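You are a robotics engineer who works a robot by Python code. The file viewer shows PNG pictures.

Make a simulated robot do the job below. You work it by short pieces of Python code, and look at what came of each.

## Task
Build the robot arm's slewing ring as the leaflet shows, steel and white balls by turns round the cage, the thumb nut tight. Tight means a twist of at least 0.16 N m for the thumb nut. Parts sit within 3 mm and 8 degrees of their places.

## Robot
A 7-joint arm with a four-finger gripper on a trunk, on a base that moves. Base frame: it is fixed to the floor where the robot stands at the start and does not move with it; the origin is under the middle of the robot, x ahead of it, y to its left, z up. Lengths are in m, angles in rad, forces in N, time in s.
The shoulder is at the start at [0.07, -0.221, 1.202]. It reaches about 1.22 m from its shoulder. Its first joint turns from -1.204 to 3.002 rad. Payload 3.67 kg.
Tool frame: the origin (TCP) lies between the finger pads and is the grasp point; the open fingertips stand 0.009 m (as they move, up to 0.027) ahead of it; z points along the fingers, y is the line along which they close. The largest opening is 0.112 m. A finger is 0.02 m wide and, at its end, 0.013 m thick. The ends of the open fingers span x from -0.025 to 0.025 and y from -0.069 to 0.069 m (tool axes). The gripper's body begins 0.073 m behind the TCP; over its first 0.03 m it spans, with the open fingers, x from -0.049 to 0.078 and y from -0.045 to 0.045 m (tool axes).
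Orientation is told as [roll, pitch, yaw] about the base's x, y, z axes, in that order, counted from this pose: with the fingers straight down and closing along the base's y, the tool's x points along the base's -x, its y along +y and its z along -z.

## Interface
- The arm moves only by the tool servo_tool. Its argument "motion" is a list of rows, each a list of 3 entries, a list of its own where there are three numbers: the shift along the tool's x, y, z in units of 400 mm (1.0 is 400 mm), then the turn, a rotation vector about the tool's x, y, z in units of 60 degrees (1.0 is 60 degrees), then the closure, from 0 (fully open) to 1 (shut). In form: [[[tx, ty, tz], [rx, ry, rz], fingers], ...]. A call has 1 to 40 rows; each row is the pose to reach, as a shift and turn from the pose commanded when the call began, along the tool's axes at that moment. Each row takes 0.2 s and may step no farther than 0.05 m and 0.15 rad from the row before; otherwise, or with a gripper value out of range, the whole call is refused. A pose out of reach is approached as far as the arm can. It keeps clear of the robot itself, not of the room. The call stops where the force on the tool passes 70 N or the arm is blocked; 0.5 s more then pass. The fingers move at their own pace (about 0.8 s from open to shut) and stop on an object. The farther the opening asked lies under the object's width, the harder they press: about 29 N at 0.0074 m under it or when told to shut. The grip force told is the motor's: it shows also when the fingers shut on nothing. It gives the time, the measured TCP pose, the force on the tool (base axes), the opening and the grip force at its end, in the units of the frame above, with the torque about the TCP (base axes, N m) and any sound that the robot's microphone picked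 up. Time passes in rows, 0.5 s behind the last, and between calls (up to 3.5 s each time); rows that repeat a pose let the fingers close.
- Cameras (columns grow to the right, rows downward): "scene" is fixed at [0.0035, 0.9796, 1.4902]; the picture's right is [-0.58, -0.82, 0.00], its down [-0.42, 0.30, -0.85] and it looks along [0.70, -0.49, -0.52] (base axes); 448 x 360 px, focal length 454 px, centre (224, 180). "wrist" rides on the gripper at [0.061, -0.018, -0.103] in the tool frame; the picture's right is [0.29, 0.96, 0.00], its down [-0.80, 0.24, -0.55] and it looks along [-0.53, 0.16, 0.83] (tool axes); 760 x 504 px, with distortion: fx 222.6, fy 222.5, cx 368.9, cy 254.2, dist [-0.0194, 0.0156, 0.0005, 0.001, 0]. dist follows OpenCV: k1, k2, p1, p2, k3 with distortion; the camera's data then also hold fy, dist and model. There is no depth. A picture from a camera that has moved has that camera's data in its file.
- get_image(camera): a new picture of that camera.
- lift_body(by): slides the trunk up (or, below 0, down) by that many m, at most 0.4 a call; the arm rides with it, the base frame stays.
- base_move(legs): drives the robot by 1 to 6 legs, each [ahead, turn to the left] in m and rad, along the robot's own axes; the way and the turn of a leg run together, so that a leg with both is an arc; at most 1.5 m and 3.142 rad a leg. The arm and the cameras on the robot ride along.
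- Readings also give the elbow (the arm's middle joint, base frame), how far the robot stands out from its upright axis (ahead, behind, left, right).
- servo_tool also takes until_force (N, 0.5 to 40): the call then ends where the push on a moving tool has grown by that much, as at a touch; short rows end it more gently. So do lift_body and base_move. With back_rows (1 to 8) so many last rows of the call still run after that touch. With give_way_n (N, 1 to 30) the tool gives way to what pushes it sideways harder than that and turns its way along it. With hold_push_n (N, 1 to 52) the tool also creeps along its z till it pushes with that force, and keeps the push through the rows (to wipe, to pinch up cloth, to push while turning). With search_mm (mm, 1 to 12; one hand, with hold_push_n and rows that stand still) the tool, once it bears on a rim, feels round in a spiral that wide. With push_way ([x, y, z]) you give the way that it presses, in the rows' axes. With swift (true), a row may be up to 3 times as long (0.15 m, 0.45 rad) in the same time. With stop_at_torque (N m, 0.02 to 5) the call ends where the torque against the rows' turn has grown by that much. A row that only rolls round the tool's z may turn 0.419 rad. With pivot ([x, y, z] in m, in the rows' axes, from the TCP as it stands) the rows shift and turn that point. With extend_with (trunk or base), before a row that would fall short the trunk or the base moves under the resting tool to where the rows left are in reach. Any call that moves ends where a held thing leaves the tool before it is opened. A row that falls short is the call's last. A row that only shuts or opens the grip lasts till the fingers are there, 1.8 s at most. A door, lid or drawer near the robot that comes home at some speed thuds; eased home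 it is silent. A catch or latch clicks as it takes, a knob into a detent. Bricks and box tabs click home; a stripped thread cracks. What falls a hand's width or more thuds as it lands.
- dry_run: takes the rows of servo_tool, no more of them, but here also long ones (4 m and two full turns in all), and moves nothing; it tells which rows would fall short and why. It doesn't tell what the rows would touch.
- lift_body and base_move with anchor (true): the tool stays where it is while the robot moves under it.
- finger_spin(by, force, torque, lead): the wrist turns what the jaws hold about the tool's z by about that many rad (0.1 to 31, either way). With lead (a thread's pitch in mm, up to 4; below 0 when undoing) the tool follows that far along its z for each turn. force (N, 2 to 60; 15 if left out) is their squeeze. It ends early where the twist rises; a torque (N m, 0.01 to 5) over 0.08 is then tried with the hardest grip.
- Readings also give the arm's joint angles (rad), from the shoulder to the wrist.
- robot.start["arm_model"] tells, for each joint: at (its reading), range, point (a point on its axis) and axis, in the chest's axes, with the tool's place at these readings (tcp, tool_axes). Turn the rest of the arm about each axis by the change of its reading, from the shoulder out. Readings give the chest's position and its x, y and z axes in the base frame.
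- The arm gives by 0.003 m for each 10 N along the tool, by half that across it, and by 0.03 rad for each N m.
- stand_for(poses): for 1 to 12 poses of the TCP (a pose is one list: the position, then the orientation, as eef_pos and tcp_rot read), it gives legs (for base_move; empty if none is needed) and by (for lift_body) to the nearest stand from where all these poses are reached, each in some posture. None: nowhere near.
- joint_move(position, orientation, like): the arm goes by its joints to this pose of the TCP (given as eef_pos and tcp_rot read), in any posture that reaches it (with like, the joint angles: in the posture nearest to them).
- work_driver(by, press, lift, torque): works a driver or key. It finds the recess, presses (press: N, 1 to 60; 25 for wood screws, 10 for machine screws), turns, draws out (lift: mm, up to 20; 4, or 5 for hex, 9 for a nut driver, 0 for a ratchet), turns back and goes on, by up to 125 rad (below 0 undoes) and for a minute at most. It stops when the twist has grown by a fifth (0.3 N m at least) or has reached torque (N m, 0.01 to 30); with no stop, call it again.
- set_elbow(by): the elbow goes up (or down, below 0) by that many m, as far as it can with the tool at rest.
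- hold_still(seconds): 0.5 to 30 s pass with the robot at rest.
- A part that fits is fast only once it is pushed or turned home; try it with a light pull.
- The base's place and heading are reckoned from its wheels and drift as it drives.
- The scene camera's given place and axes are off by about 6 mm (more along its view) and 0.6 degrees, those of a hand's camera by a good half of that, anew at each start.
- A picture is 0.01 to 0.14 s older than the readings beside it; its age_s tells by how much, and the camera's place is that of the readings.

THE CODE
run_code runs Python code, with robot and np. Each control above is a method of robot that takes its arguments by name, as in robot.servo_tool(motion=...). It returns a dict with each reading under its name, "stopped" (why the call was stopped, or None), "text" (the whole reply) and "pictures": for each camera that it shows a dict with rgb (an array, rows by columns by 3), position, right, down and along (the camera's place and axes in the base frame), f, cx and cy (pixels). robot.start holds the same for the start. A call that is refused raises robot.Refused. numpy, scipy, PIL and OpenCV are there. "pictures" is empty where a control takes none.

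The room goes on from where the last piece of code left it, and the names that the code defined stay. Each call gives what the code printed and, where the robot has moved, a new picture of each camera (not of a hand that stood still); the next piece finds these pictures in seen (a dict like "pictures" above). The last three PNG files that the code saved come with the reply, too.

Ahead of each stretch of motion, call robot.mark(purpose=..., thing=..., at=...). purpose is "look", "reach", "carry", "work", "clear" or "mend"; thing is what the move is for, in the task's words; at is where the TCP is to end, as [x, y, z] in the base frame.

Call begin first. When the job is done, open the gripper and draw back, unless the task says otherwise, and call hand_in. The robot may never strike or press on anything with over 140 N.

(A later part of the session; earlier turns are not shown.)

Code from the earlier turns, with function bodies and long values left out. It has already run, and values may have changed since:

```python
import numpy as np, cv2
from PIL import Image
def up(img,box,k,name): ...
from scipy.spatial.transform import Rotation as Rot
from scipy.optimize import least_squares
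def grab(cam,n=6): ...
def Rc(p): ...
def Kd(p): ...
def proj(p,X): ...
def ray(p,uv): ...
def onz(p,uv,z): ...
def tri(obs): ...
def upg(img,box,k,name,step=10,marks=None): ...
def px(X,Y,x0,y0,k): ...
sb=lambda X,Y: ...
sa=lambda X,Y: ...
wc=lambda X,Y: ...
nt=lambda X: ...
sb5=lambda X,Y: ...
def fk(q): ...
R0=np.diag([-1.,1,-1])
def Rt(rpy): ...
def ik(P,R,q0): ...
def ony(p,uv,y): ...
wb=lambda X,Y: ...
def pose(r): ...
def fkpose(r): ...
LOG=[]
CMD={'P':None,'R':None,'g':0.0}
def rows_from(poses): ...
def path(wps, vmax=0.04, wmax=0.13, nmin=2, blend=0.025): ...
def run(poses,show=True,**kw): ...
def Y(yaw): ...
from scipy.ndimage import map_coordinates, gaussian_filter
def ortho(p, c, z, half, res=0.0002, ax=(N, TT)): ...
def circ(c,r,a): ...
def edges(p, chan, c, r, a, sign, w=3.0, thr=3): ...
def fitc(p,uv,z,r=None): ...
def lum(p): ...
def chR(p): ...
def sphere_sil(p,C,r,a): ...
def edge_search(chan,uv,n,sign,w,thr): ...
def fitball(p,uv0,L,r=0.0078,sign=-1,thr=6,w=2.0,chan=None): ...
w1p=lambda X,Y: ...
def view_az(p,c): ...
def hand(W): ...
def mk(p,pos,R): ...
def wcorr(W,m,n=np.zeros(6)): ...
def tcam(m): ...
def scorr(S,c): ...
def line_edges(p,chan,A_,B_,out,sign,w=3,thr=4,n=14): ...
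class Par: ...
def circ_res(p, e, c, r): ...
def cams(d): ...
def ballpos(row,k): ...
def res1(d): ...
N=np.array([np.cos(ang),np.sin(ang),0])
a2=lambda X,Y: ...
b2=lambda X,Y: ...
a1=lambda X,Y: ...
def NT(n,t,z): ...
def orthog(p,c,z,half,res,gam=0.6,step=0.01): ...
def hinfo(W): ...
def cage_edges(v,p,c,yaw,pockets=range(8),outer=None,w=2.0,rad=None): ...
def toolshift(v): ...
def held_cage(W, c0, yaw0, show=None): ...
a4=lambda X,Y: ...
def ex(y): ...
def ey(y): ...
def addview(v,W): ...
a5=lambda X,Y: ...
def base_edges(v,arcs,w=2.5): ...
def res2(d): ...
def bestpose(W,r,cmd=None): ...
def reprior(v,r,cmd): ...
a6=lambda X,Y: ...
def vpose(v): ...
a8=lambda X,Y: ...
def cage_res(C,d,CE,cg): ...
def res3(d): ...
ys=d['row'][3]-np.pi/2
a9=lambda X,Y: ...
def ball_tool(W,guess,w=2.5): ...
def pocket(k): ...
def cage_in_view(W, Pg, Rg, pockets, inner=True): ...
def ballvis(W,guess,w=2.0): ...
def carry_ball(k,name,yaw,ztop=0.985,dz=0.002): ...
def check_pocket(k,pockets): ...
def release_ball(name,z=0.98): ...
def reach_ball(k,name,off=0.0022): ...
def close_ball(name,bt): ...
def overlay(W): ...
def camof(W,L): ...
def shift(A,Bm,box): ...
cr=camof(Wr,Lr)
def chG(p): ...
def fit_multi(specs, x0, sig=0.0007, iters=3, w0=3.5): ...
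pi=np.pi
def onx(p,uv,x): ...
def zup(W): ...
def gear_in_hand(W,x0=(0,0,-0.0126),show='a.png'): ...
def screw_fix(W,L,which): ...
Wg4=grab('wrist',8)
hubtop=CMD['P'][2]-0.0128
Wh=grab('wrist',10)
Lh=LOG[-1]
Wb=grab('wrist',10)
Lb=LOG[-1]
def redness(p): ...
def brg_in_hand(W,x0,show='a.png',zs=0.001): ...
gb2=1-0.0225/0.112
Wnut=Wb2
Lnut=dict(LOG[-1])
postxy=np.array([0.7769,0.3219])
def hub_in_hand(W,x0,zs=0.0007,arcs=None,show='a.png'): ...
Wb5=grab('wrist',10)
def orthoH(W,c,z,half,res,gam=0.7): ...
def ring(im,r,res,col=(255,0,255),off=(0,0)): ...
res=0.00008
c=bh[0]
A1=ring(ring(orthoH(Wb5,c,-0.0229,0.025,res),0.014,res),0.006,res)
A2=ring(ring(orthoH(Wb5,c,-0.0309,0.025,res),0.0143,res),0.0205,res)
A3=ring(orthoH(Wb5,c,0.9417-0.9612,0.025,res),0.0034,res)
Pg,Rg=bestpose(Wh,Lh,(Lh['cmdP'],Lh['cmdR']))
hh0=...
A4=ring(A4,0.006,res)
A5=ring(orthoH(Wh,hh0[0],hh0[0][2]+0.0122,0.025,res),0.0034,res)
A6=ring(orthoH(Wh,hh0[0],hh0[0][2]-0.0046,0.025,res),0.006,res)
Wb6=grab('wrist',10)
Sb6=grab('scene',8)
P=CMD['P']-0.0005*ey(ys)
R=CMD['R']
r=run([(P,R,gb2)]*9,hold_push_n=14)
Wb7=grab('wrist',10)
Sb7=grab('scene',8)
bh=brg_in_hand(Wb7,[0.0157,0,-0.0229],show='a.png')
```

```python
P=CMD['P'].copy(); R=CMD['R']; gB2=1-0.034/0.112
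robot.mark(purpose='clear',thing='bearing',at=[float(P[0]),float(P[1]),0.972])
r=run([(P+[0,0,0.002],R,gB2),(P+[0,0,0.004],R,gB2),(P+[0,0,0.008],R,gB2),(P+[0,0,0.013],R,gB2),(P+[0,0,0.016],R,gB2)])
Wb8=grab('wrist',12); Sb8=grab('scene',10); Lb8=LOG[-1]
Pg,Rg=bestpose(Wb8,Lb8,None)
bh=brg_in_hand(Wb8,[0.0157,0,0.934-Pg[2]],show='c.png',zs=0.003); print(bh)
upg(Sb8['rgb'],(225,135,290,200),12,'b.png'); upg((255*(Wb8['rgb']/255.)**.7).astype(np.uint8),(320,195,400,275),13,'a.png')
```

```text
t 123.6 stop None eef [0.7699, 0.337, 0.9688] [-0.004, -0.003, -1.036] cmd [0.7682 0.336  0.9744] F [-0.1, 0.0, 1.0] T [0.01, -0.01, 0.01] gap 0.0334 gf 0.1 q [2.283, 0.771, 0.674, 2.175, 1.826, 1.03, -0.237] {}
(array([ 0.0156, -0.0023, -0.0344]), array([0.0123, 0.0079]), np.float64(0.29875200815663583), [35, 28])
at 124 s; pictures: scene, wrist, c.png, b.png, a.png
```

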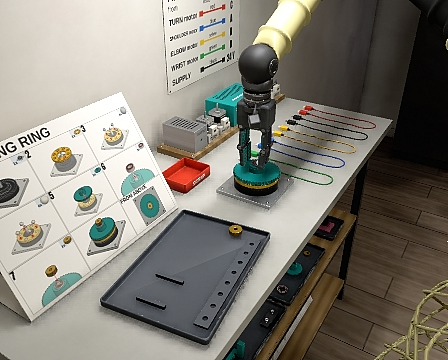

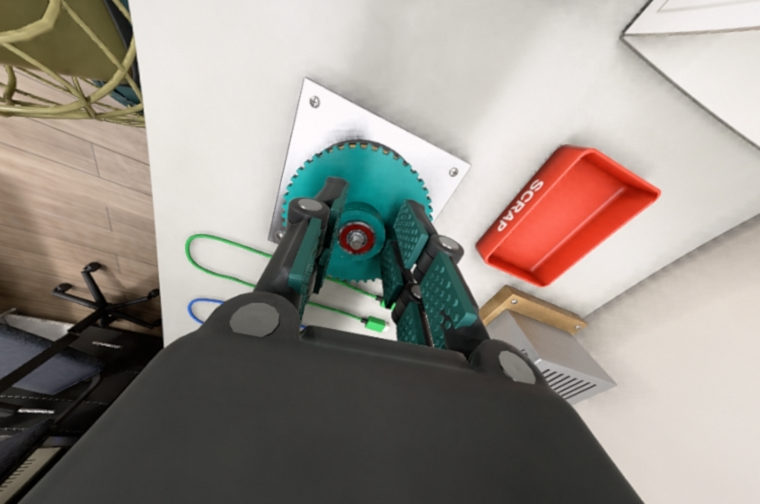

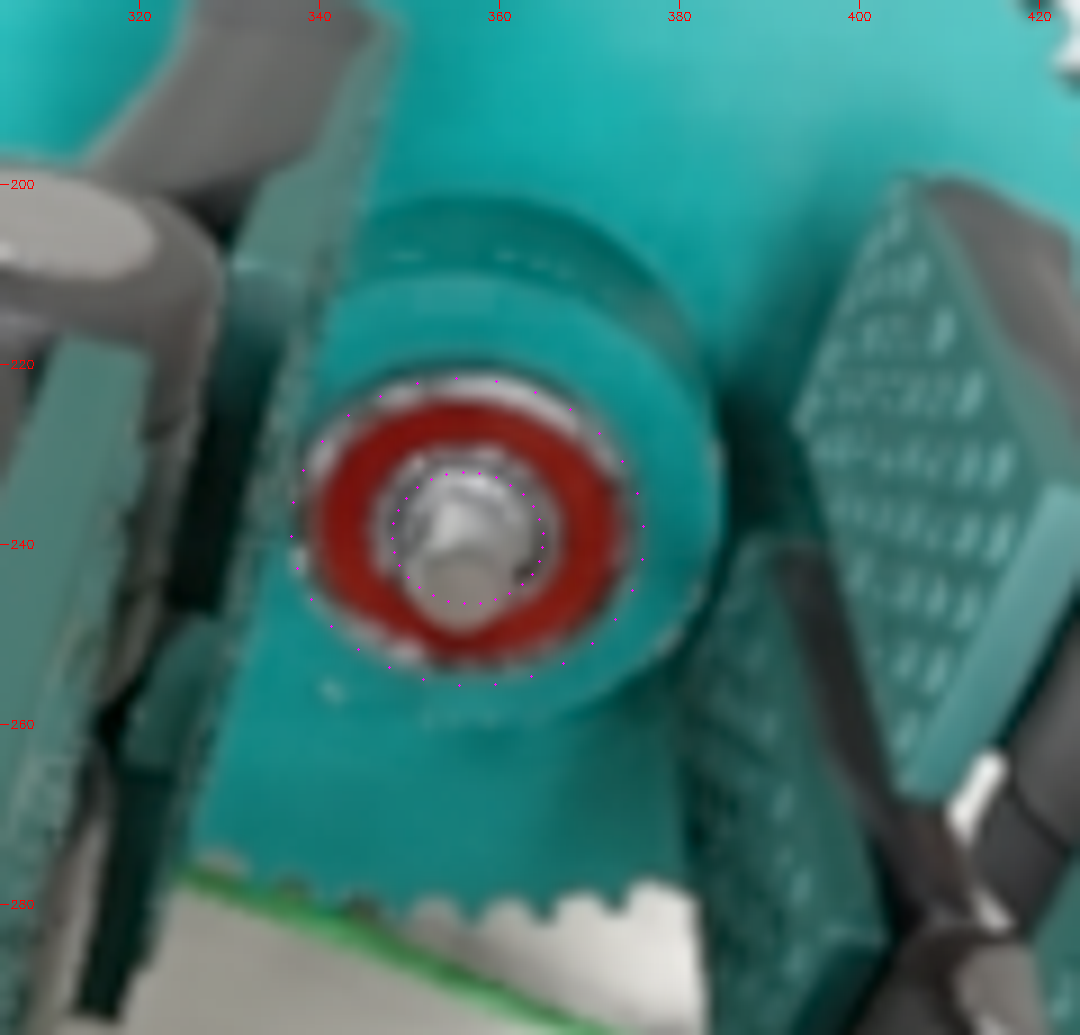

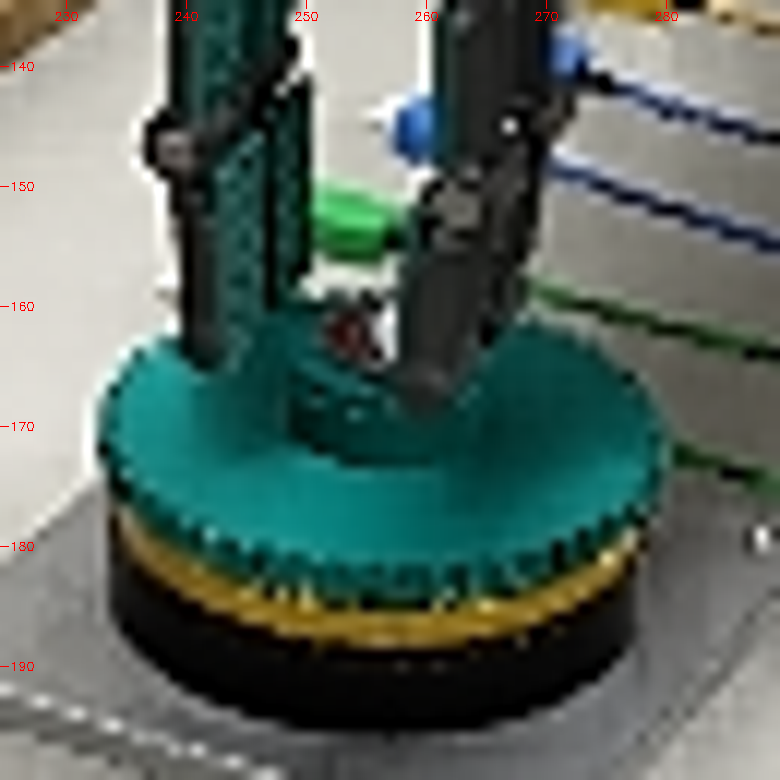

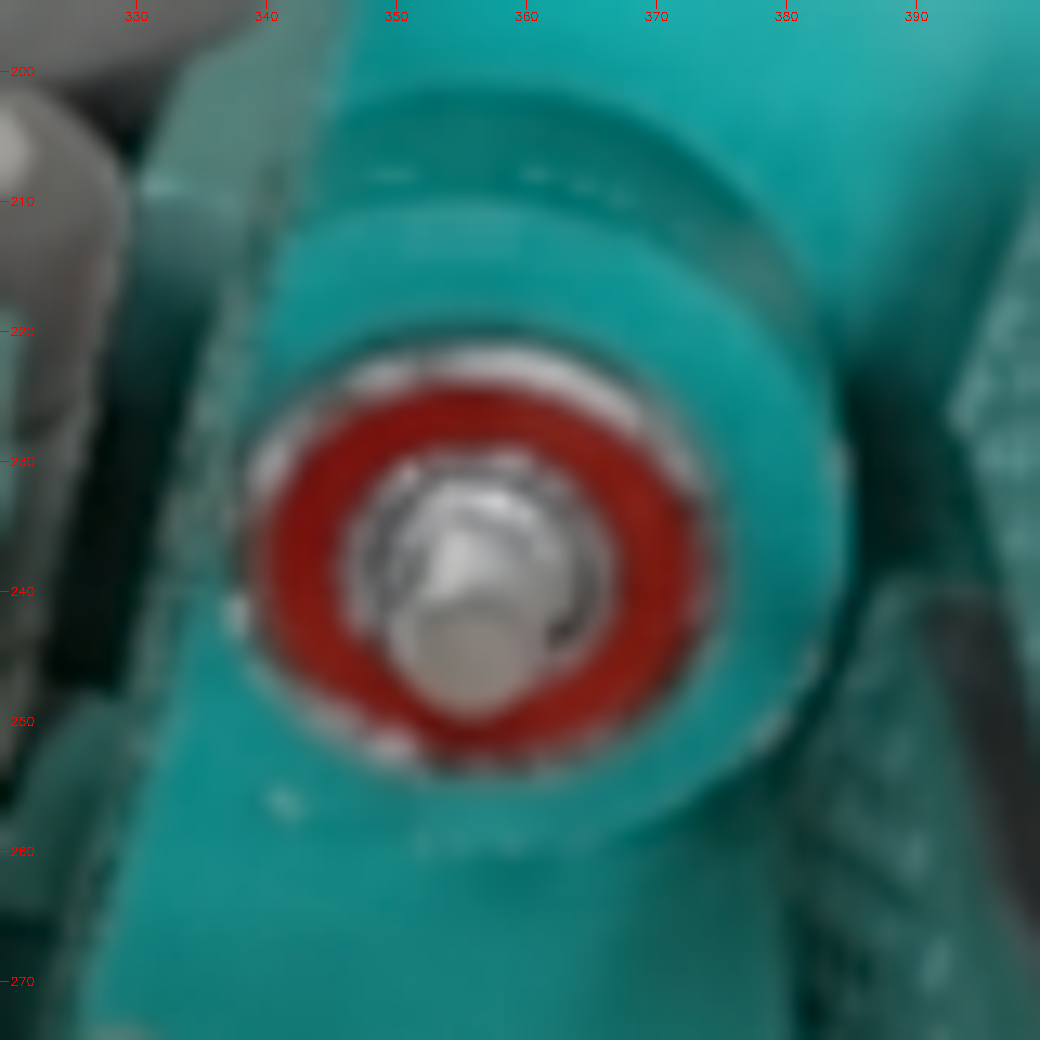

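```python
CMD['P']=Pg.copy(); CMD['R']=Rt([-0.002,-0.001,-1.034]); print(Pg)
cn=camof(Wnut,Lnut); cb=camof(Wb,{**Lb,'cmdP':Lb['cmdP']+[-0.0032,0.0002,0]})
n0=NT(0.803,0.0903,0)
sp=[(c,chR,3,2,pi-1.3,pi+1.3,16,1) for c in (cn,cr)]+[(c,chR,3,2,-1.3,1.3,16,1) for c in (cn,cr)]
Ng=fit_multi(sp,[n0[0],n0[1],0.8763,0.0043],w0=4); print('nut',Ng,nt(Ng[0][:3]))
ims=[orthog(c,NT(0.803,0.085,0),Ng[0][2],(0.035,0.035),0.0001,0.6,0.005) for c in (cn,cr)]
ims2=[orthog(c,NT(0.803,0.085,0),0.8735,(0.035,0.035),0.0001,0.6,0.005) for c in (cn,cr)]
Image.fromarray(np.vstack([np.hstack(ims),np.hstack(ims2)])).save('a.png')
```

```text
[0.7698 0.3367 0.9687]
nut (array([0.648 , 0.4834, 0.8764, 0.0043]), array([[-0.0001,  0.0001,  0.0002],
       [ 0.0001, -0.0001, -0.0002]]), np.float64(0.09421873379561028), [16, 16, 16, 16]) [[0.8035 0.0895 0.8764]]
at 124 s; pictures: a.png
```

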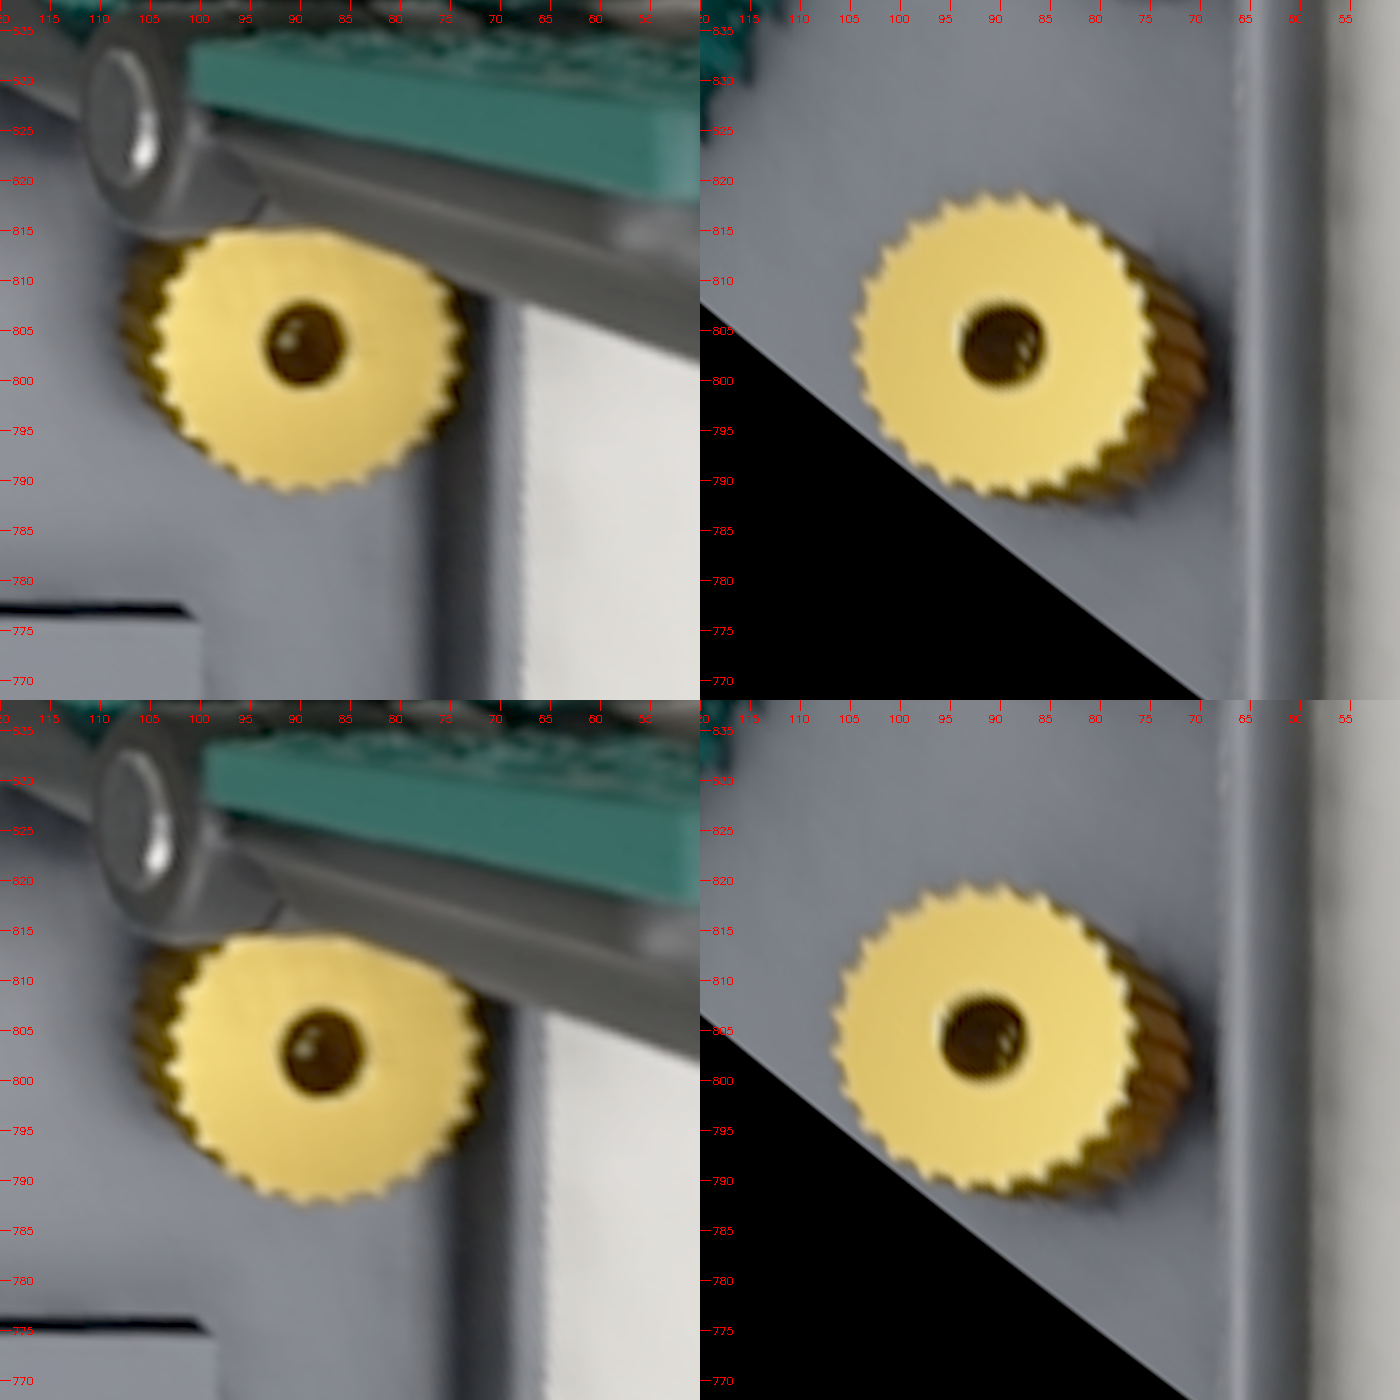

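```python
nc=Ng[0][:3].copy(); gN=1-0.037/0.112
tn=nc-0.0075*ex(ys)+0.0008*N; tn[2]=nc[2]+0.022
robot.mark(purpose='reach',thing='thumb nut',at=[float(x) for x in tn])
P=CMD['P']; m=P*0.2+tn*0.8; m[2]=0.975; CMD['g']=gB2
pp=path([(P+[0,0,0.022],Y(ys),gN),(m,Y(ys),gN),(tn+[0,0,0.045],Y(ys),gN),(tn+[0,0,0.014],Y(ys),gN)],vmax=0.04,blend=0.02)+[(tn+[0,0,z],Y(ys),gN) for z in (0.008,0.003,0.0)]
r=run(pp); Wn1=grab('wrist',10)
def nut_in_hand(W,x0,show='a.png',zs=0.0007):
    p=zup(W); x=np.array(x0,float); r0=0.0043
    for it in range(4):
        E=[edges(p,chR(p),x,r0,np.linspace(0,2*pi,32),1,w=4 if it==0 else 1.5,thr=2)]
        o=least_squares(lambda y:np.concatenate([circ_res(p,E[0],y[:3],y[3]),[(y[2]-x0[2])/zs*0.3,(y[3]-0.0043)/0.0005*.3]]),np.r_[x,r0],loss='soft_l1',f_scale=.3,x_scale=1e-3); x=o.x[:3]; r0=o.x[3]
    upg((255*(W['rgb']/255.)**.7).astype(np.uint8),(305,175,425,290),8,show,20,marks=np.concatenate([proj(p,circ(x,r_,np.linspace(0,2*pi,30))) for r_ in (0.015,r0)]))
    return x,r0,np.median(np.abs(o.fun)),len(E[0])
Pg,Rg=bestpose(Wn1,LOG[-1],(CMD['P'],CMD['R']))
nh=nut_in_hand(Wn1,R0@Rg.T@(nc-Pg)); print(nh)
```

```text
t 126.2 stop None eef [0.6461, 0.4899, 0.8998] [0.002, 0.002, -1.038] cmd [0.6448 0.4903 0.8984] F [0.1, 0.5, 0.1] T [-0.02, -0.01, 0.01] gap 0.0368 gf 0.1 q [2.08, 0.36, 0.801, 2.037, 1.817, 0.88, 0.059] {}
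  cam/eef/fk - cmd [array([ 0. , -0.7,  1.1]), array([ 1.3, -0.4,  1.4]), array([-0.7, -0. , -1.3])]
(array([ 0.0072, -0.0005, -0.0223]), np.float64(0.004342087003940155), np.float64(0.022874893979703152), 32)
at 126 s; pictures: scene, wrist, a.png
```

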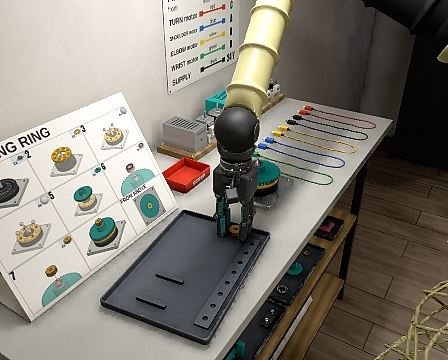

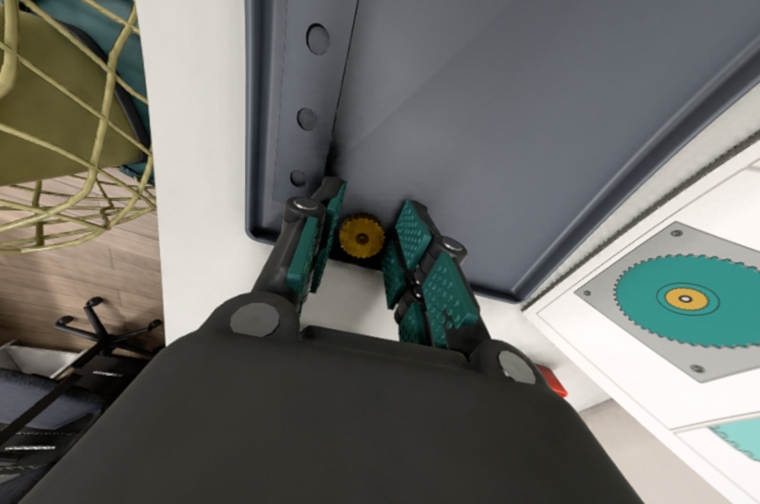

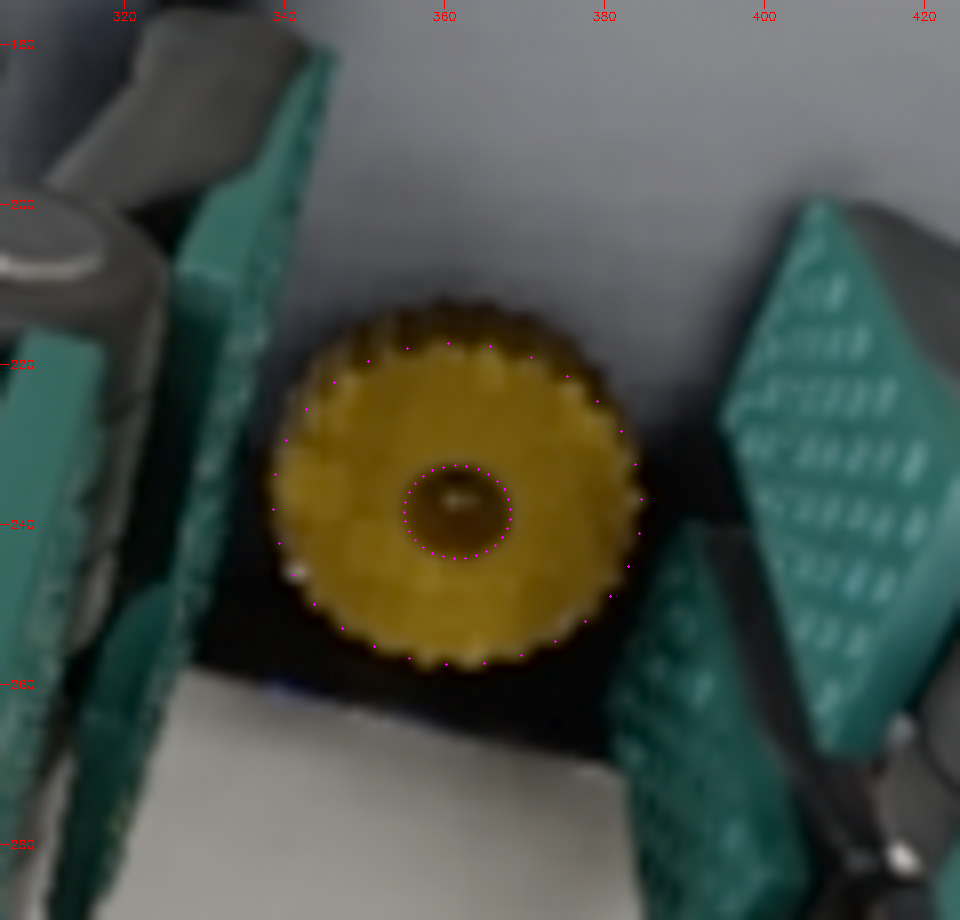

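```python
P=CMD['P'].copy(); gn1=1-0.0255/0.112; gN2=1-0.0345/0.112; u=ex(ys)
robot.mark(purpose='work',thing='thumb nut',at=[float(x) for x in P-0.009*u])
r=run([(P,Y(ys),gn1)]+[(P-s_*u+[0,0,0.0003],Y(ys),gn1) for s_ in (0.002,0.006,0.009,0.009)])
P=CMD['P'].copy()
robot.mark(purpose='reach',thing='thumb nut',at=[float(x) for x in P+0.0072*u])
r=run([(P,Y(ys),gN2),(P+0.002*u,Y(ys),gN2),(P+0.0055*u,Y(ys),gN2),(P+0.0072*u,Y(ys),gN2)])
Wn2=grab('wrist',10); Pg,Rg=bestpose(Wn2,LOG[-1],(CMD['P'],CMD['R']))
nh=nut_in_hand(Wn2,[0,0,nc[2]-Pg[2]]); print(nh)
```

```text
t 127.5 stop None eef [0.6407, 0.4966, 0.8986] [0.002, 0.002, -1.038] cmd [0.6402 0.498  0.8987] F [0.6, 0.4, 0.5] T [-0.02, 0.01, 0.01] gap 0.0296 gf 11.5 q [2.075, 0.346, 0.81, 2.026, 1.822, 0.881, 0.065] {}
t 129.1 stop None eef [0.6442, 0.4907, 0.8991] [0.004, 0.002, -1.038] cmd [0.6439 0.4918 0.8987] F [0.3, -0.1, -0.2] T [-0.01, -0.01, 0.0] gap 0.0349 gf 0.0 q [2.08, 0.358, 0.803, 2.039, 1.815, 0.878, 0.063] {}
  cam/eef/fk - cmd [array([ 0.1, -2.4, -0.7]), array([ 0.3, -1.1,  0.4]), array([-2. , -1.1, -1.2])]
(array([-0.0021,  0.0006, -0.0221]), np.float64(0.00361310843998997), np.float64(0.15864430579619263), 14)
at 129 s; pictures: scene, wrist, a.png
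```

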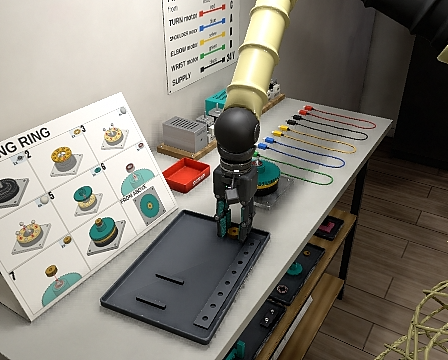

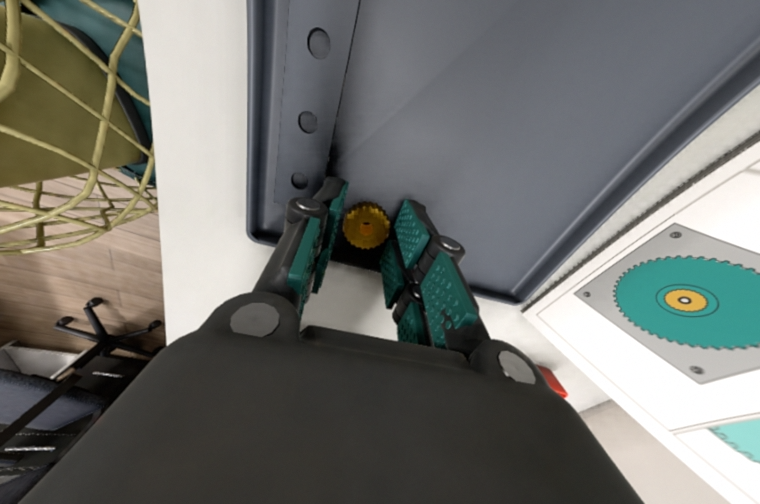

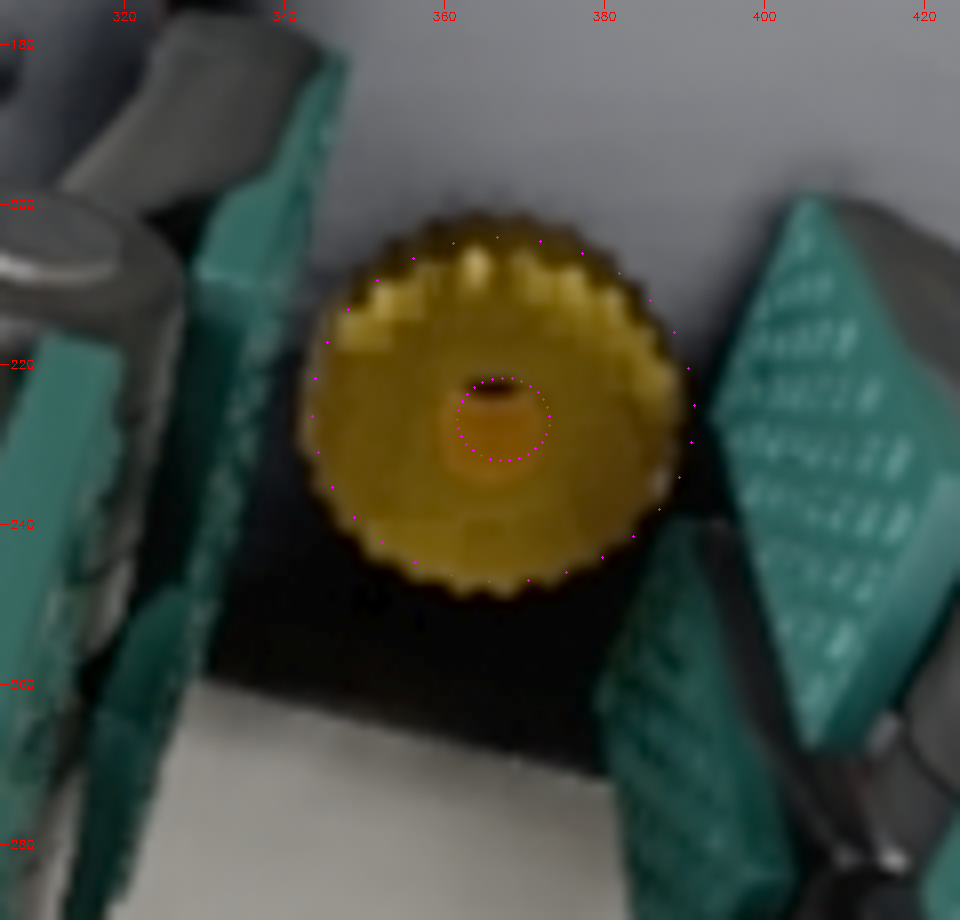

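```python
def yel(p): a=p['rgb'].astype(float); return a[...,0]-a[...,2]
def nut_out(W,x0,show='a.png',th=0.012,r0=0.0146):
    p=zup(W); x=np.array(x0,float); ch=gaussian_filter(yel(p),0.7)
    for it in range(4):
        az=view_az(p,x)
        E=[edges(p,ch,x,r0,az+np.linspace(-1.4,1.4,50),-1,w=3 if it==0 else 2,thr=3),edges(p,ch,x-[0,0,th],r0,az+pi+np.linspace(-1.0,1.0,30),-1,w=3,thr=2)]
        o=least_squares(lambda y:np.concatenate([circ_res(p,E[0],np.r_[y[:2],x0[2]],y[2]),circ_res(p,E[1],np.r_[y[:2],x0[2]-y[3]],y[2])*0.5,[(y[2]-0.0146)/0.0002*.3]]),np.r_[x[:2],r0,th],loss='soft_l1',f_scale=.5,x_scale=1e-3); x[:2]=o.x[:2]; r0=o.x[2]; th=o.x[3]
    upg((255*(W['rgb']/255.)**.7).astype(np.uint8),(305,175,425,290),8,show,20,marks=np.concatenate([proj(p,circ(x,r_,np.linspace(0,2*pi,30))) for r_ in (0.015,0.0043)]))
    return x,r0,th,[len(e) for e in E]
print('ref',nut_out(Wn1,[0.0072,-0.0005,-0.0223]))
no=nut_out(Wn2,[-0.001,0,-0.0221]); print(no)
P=CMD['P']+no[0][0]*ex(ys)+0.5*no[0][1]*ey(ys); gn=1-0.021/0.112
r=run([(P,Y(ys),gN2),(P,Y(ys),gn),(P,Y(ys),gn)]); Wn3=grab('wrist',10)
no=nut_out(Wn3,[0,0,-0.0221],show='b.png'); print(no)
assert np.linalg.norm(no[0][:2])<0.0012 and r['gripper_force']>15
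tgt=np.r_[postxy,0.9417+0.0221+0.014+0.004]
robot.mark(purpose='carry',thing='thumb nut',at=[float(tgt[0]),float(tgt[1]),0.976])
m1=P*0.75+tgt*0.25; m1[2]=0.98; m2=tgt.copy(); m2[2]=1.003
pp=path([(P+[0,0,0.04],Y(ys),gn),(m1,Y(ys),gn),(m2,Y(ys),gn),(tgt+[0,0,0.003],Y(ys),gn)],vmax=0.035,blend=0.02)+[(tgt,Y(ys),gn)]
r=run(pp); Wn4=grab('wrist',12); Ln4=LOG[-1]; Sn4=grab('scene',8)
no=nut_out(Wn4,[0,0,-0.0221],show='c.png'); print(no)
c,offs=screw_fix(Wn4,Ln4,[(-1,1),(1,1)]); print(offs*1000); print(bestpose(Wn4,Ln4,(CMD['P'],CMD['R']))[0])
```

```text
ref (array([ 0.0077, -0.0004, -0.0223]), np.float64(0.014351178366889532), np.float64(0.0020053890755646333), [50, 30])
(array([-0.0007,  0.    , -0.0221]), np.float64(0.014588818975782488), np.float64(0.0007834949071288144), [50, 30])
t 130.0 stop None eef [0.6438, 0.4911, 0.8988] [0.002, 0.002, -1.038] cmd [0.6436 0.4925 0.8987] F [-0.1, -0.5, 0.2] T [0.01, 0.0, 0.03] gap 0.028 gf 22.7 q [2.079, 0.358, 0.805, 2.037, 1.817, 0.878, 0.063] {}
(array([-0.    , -0.0003, -0.0221]), np.float64(0.014615453059634662), np.float64(0.0003758079812983696), [48, 30])
t 133.1 stop None eef [0.7779, 0.3211, 0.9818] [0.002, 0.002, -1.038] cmd [0.7769 0.3219 0.9818] F [0.5, -0.8, -0.9] T [0.01, 0.03, 0.01] gap 0.028 gf 22.6 q [2.316, 0.817, 0.667, 2.19, 1.826, 1.056, -0.26] {}
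(array([-0.    , -0.0001, -0.0221]), np.float64(0.014192780229106168), np.float64(0.021793346626240356), [50, 25])
[[-1.1275 -0.838 ]
 [-0.9665 -0.4365]]
  cam/eef/fk - cmd [array([-0.4, -0.2,  0.6]), array([ 1. , -0.8,  0. ]), array([-0.8,  0.3, -1.1])]
[0.777  0.3217 0.9817]
at 133 s; pictures: scene, wrist, a.png, b.png, c.png
```

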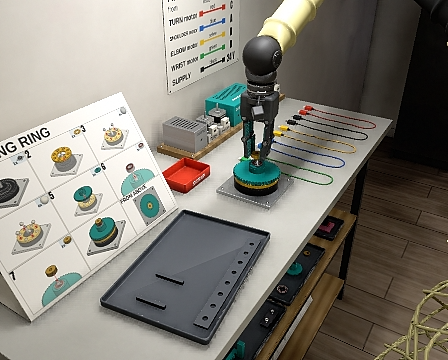

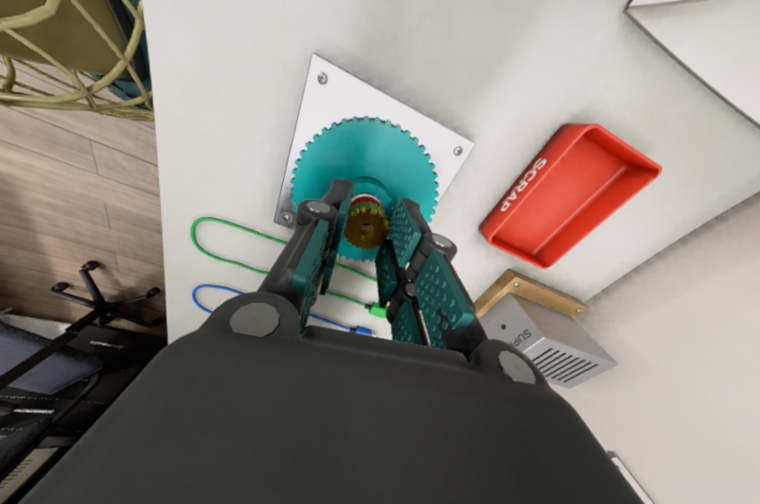

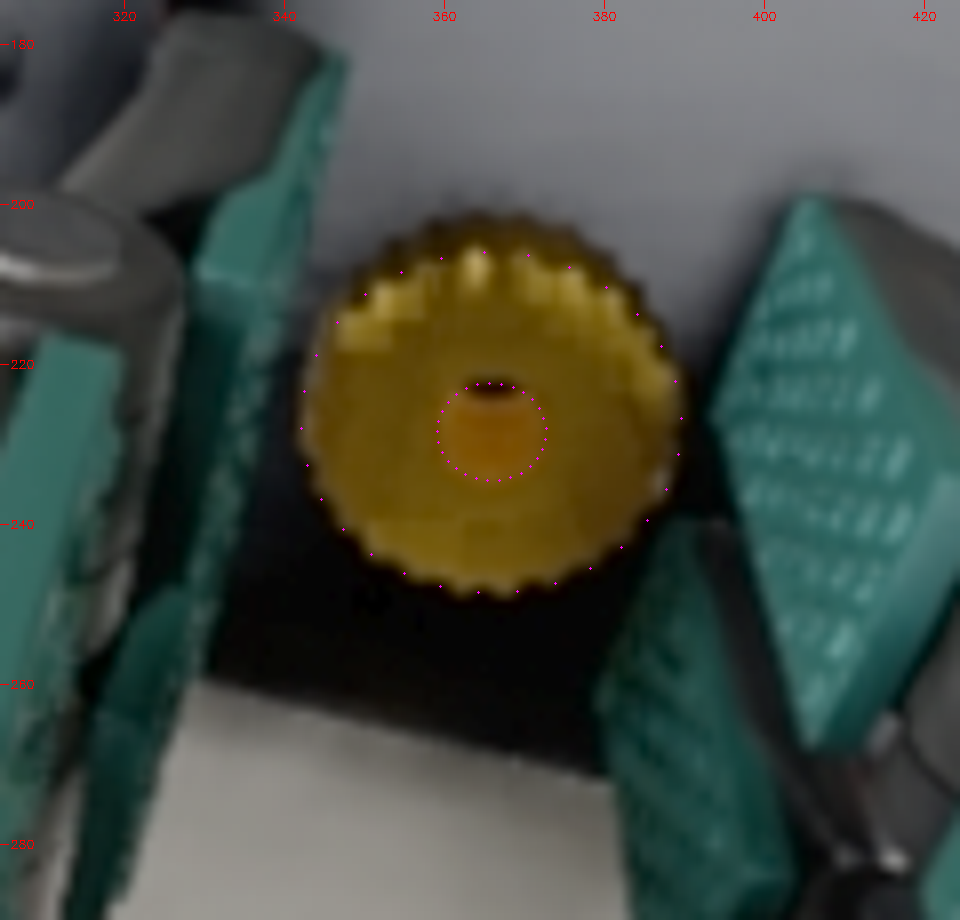

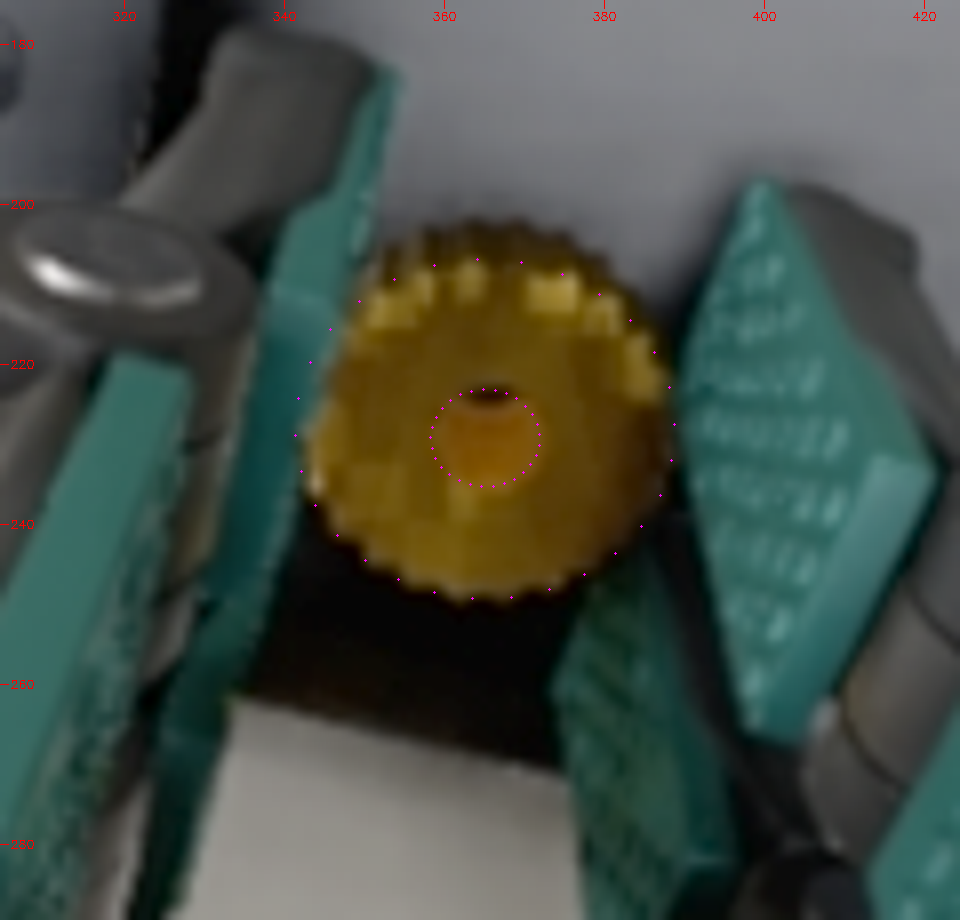

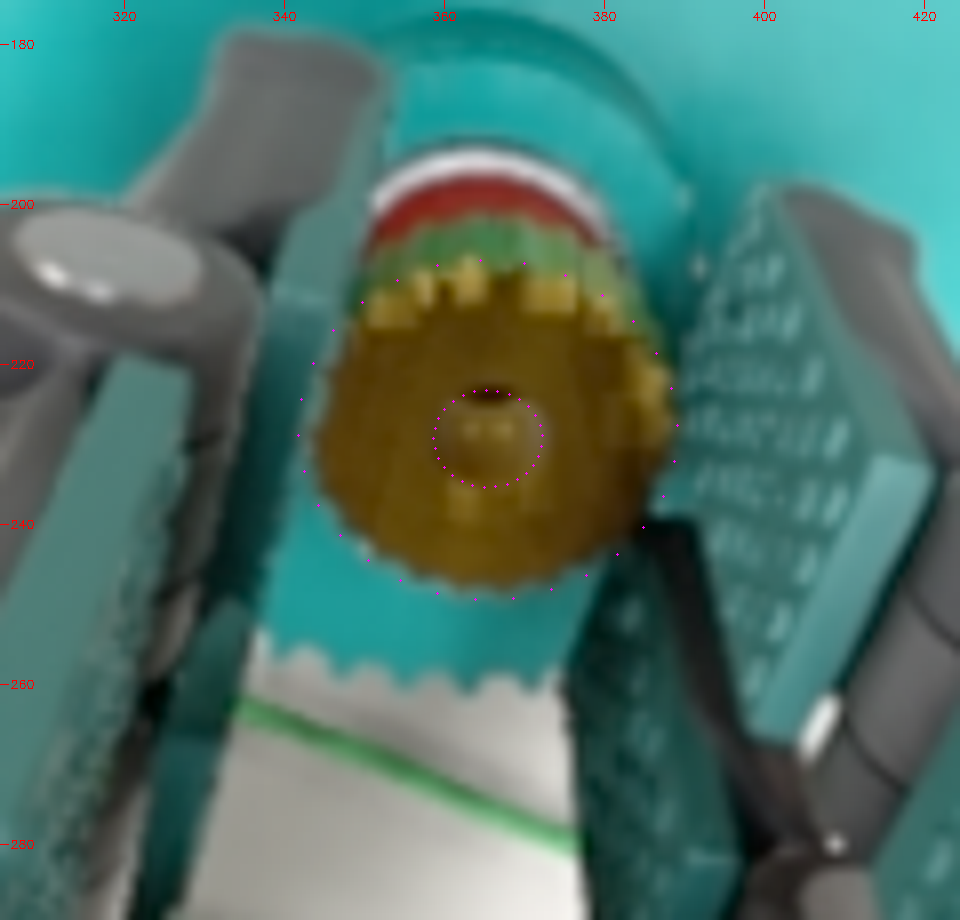

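```python
p=zup(Wn4); x=np.array([0,0,0.933-0.9817])
for it in range(4):
    az=view_az(p,x)
    e1=edges(p,redness(p),x,0.0121,az+pi+np.linspace(-.95,.95,24),-1,w=2,thr=4)
    e2=edges(p,p['rgb'][...,0].astype(float),x,0.014,az+pi+np.linspace(-.9,.9,24),-1,w=1.5,thr=6)
    o=least_squares(lambda y:np.r_[circ_res(p,e1,np.r_[y,x[2]],0.0121),circ_res(p,e2,np.r_[y,x[2]],0.0140)],x[:2],loss='soft_l1',f_scale=.3,x_scale=1e-3); x[:2]=o.x
print('bearing in hand',x*1000,len(e1),len(e2),np.std(o.fun))
Pg,Rg=bestpose(Wn4,Ln4,(CMD['P'],CMD['R'])); err=Rg@R0@(x-np.array([0,0,-0.036])); print('world err',err*1000)
corr=0.5*err[:2]+0.25*offs.mean(0); print(corr*1000); assert np.linalg.norm(corr)<0.002
P=CMD['P']+np.r_[corr,0]
robot.mark(purpose='carry',thing='thumb nut',at=[float(P[0]),float(P[1]),0.975])
r=run([(np.r_[P[:2],z],Y(ys),gn) for z in np.arange(0.9808,0.9675,-0.001)],until_force=4); Wn5=grab('wrist',10); Sn5=grab('scene',8)
print(nut_out(Wn5,[0,0,-0.0221],show='a.png')); upg(Sn5['rgb'],(225,135,290,200),12,'b.png')
```

```text
bearing in hand [ -0.1193  -0.9338 -48.7   ] 20 24 0.20845831713525584
  cam/eef/fk - cmd [array([-0.4, -0.2,  0.6]), array([ 1. , -0.8,  0. ]), array([-0.8,  0.3, -1.1])]
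world err [ -0.8663  -0.3302 -12.7011]
[-0.6949 -0.3244]
t 134.9 stop stopped in row 6: the force on the tool changed by as much as was asked; the commanded pose now lies on the row's line, as far along as the tool got eef [0.7748, 0.3214, 0.9773] [0.004, 0.0, -1.038] cmd [0.7748 0.3214 0.9773] F [2.2, -1.3, 2.1] T [-0.03, -0.06, -0.02] gap 0.028 gf 22.4 q [2.311, 0.812, 0.665, 2.194, 1.817, 1.049, -0.251] {}
(array([-0.    ,  0.    , -0.0221]), np.float64(0.01420750115656466), np.float64(0.021440251329708365), [50, 30])
at 135 s; pictures: scene, wrist, a.png, b.png
```

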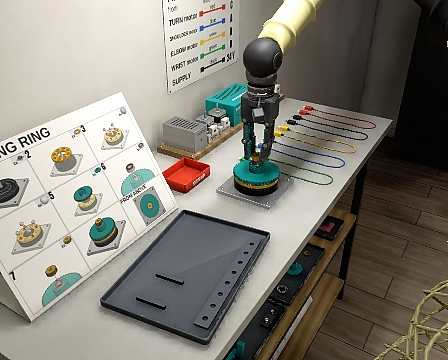

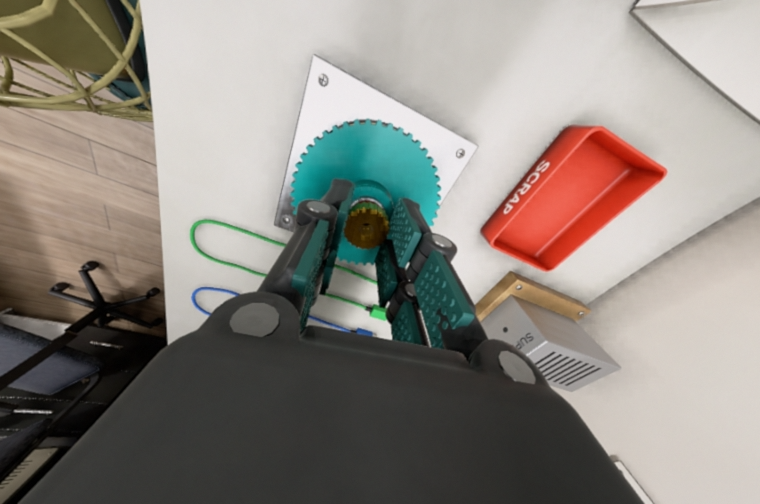

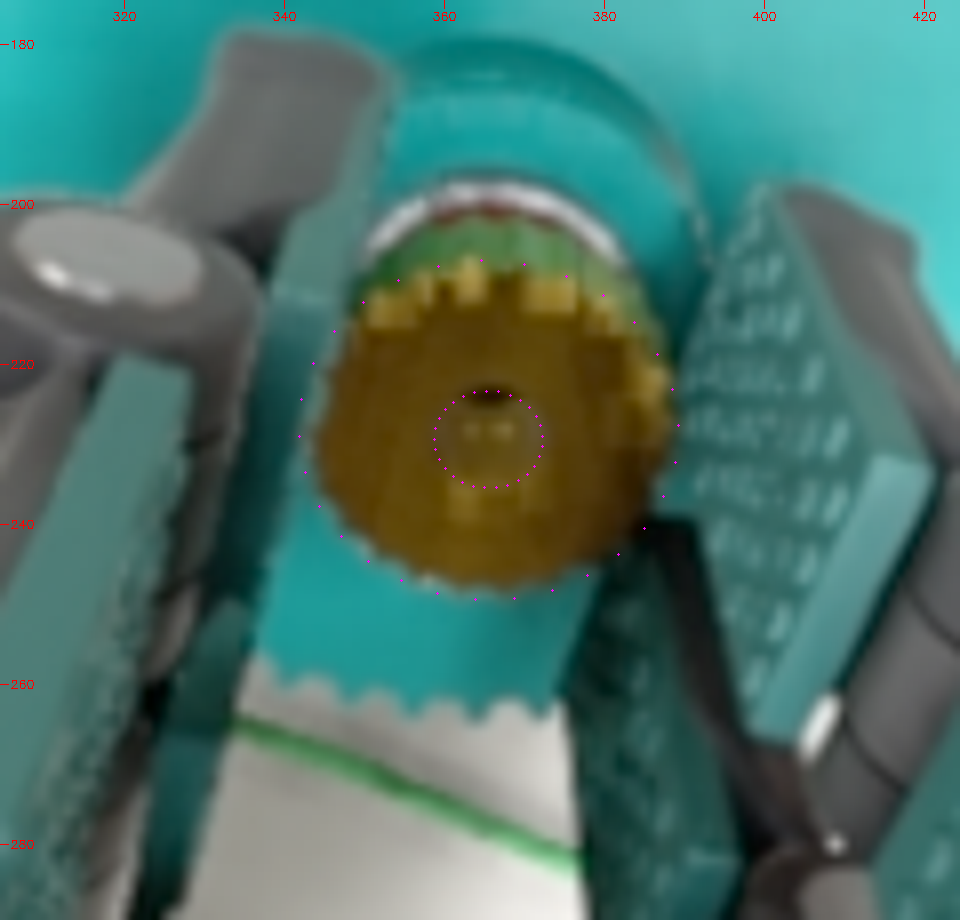

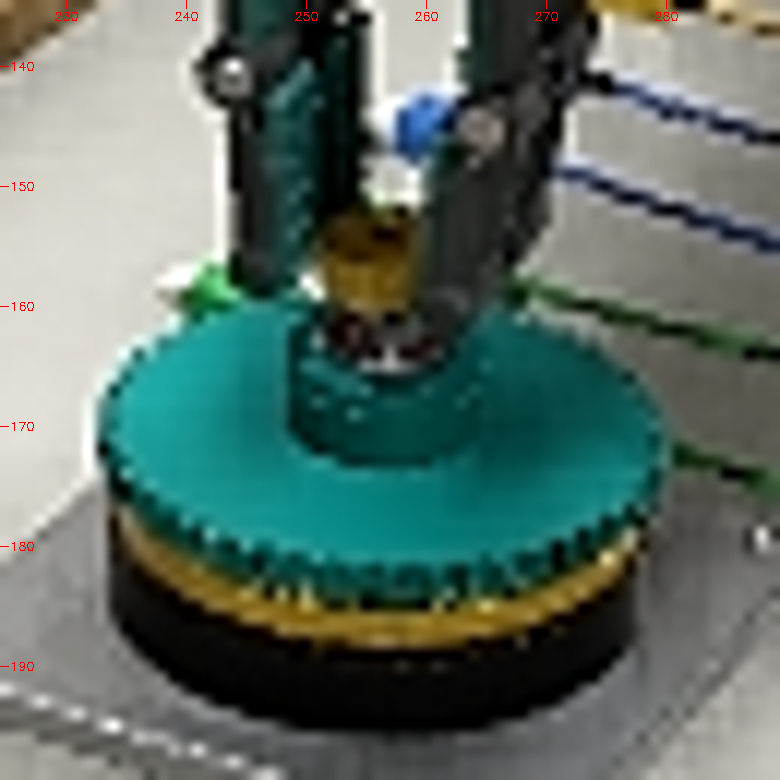

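```python
def brg_arc(W,z,span=0.8):
    p=zup(W); x=np.array([0,0,z])
    for it in range(4):
        az=view_az(p,x)
        e2=edges(p,p['rgb'][...,0].astype(float),x,0.014,az+pi+np.linspace(-span,span,30),-1,w=2.0,thr=6)
        o=least_squares(lambda y:circ_res(p,e2,np.r_[y,x[2]],0.0140),x[:2],loss='soft_l1',f_scale=.3,x_scale=1e-3); x[:2]=o.x
    return x*1000,len(e2),np.std(o.fun)
Ln5=LOG[-1]; Pg,Rg=bestpose(Wn5,Ln5,None); print(Pg)
print(brg_arc(Wn4,0.933-0.9817)); print(brg_arc(Wn5,0.933-Pg[2]))
c=camof(Wn5,{**Ln5,'cmdP':Pg}); print(screw_fix(Wn5,{**Ln5,'cmdP':Pg},[(-1,1),(1,1)])[1]*1000)
# same measure when the gear sat on the post (hand on the axis to 0.5 mm)
Lg4=[L for L in LOG if abs(L['time']-107.4)<.05][0]; Pq,_=bestpose(Wg4,Lg4,None); print(Pq,screw_fix(Wg4,{**Lg4,'cmdP':Pq},[(-1,1),(1,1)])[1]*1000)
```

```text
[0.7745 0.3217 0.9774]
(array([ -0.1697,  -1.0011, -48.7   ]), 30, np.float64(0.11892629248279614))
(array([  0.7827,   0.163 , -44.3683]), 30, np.float64(0.1214163648652529))
[[-1.4231 -1.0155]
 [-1.5121 -0.7672]]
[0.7766 0.322  0.9422] [[-0.5367 -1.1291]
 [-0.2283 -0.7049]]
at 135 s; pictures: none, as the robot has not moved
```

```python
CMD['P']=Pg.copy(); CMD['R']=Y(-1.038); R=CMD['R']
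P=CMD['P']+[0.0006,-0.0005,0]
robot.mark(purpose='work',thing='thumb nut',at=[float(P[0]),float(P[1]),0.9755])
rows=[(P,R,gn),(P,R,gn)]+[(P,R@Rot.from_rotvec([0,0,a]).as_matrix(),gn) for a in np.r_[0.14,0.4,np.arange(0.75,2.86,0.35),3.0]]
r=run(rows,hold_push_n=4); print(r['text']); Wn6=grab('wrist',10); Sn6=grab('scene',8)
print(nut_out(Wn6,[0,0,-0.0221],show='a.png')); upg(Sn6['rgb'],(225,135,290,200),12,'b.png')
Pg,Rg=bestpose(Wn6,LOG[-1],None); print(Pg,brg_arc(Wn6,0.933-Pg[2]))
```

```text
t 138.4 stop None eef [0.7755, 0.3215, 0.972] [-0.002, 0.0, 2.238] cmd [0.7755 0.3215 0.972 ] F [0.0, 2.9, 2.4] T [0.14, 0.01, -0.01] gap 0.028 gf 22.1 q [2.513, 0.497, 0.319, 2.192, 2.098, 0.695, 2.574] {}
time: 138.4
eef_pos: [0.7755, 0.3215, 0.972]
tcp_rot: [-0.002, 0.0, 2.238]
wrist_force: [0.0, 2.9, 2.4]
ft_torque: [0.14, 0.01, -0.01]
finger_gap: 0.028
gripper_force: 22.1
joint angles: [2.513, 0.497, 0.319, 2.192, 2.098, 0.695, 2.574]
elbow: [0.7714, -0.0002, 1.5519]
joints allow a turn about the tool's z of: [1.047, -5.76]
trunk travel left (down, up): [-0.648, 0.192]
robot x, y, heading: [0.1922, 0.0766, 0.76]
stands out: [0.662, 0.28, 0.3, 0.549]
chest position: [0.1887, 0.0759, 1.1982]
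chest axes: [[0.7214, 0.6925, -0.0002], [-0.6925, 0.7214, 0.0003], [0.0004, -0.0001, 1.0]]
(array([ 0.    ,  0.0001, -0.0221]), np.float64(0.014352606616909307), np.float64(0.021883429989926827), [50, 30])
[0.7749 0.3221 0.9729] (array([ -0.9149,  -0.4658, -39.8892]), 26, np.float64(0.6177574278173742))
at 138 s; pictures: scene, wrist, a.png, b.png
```

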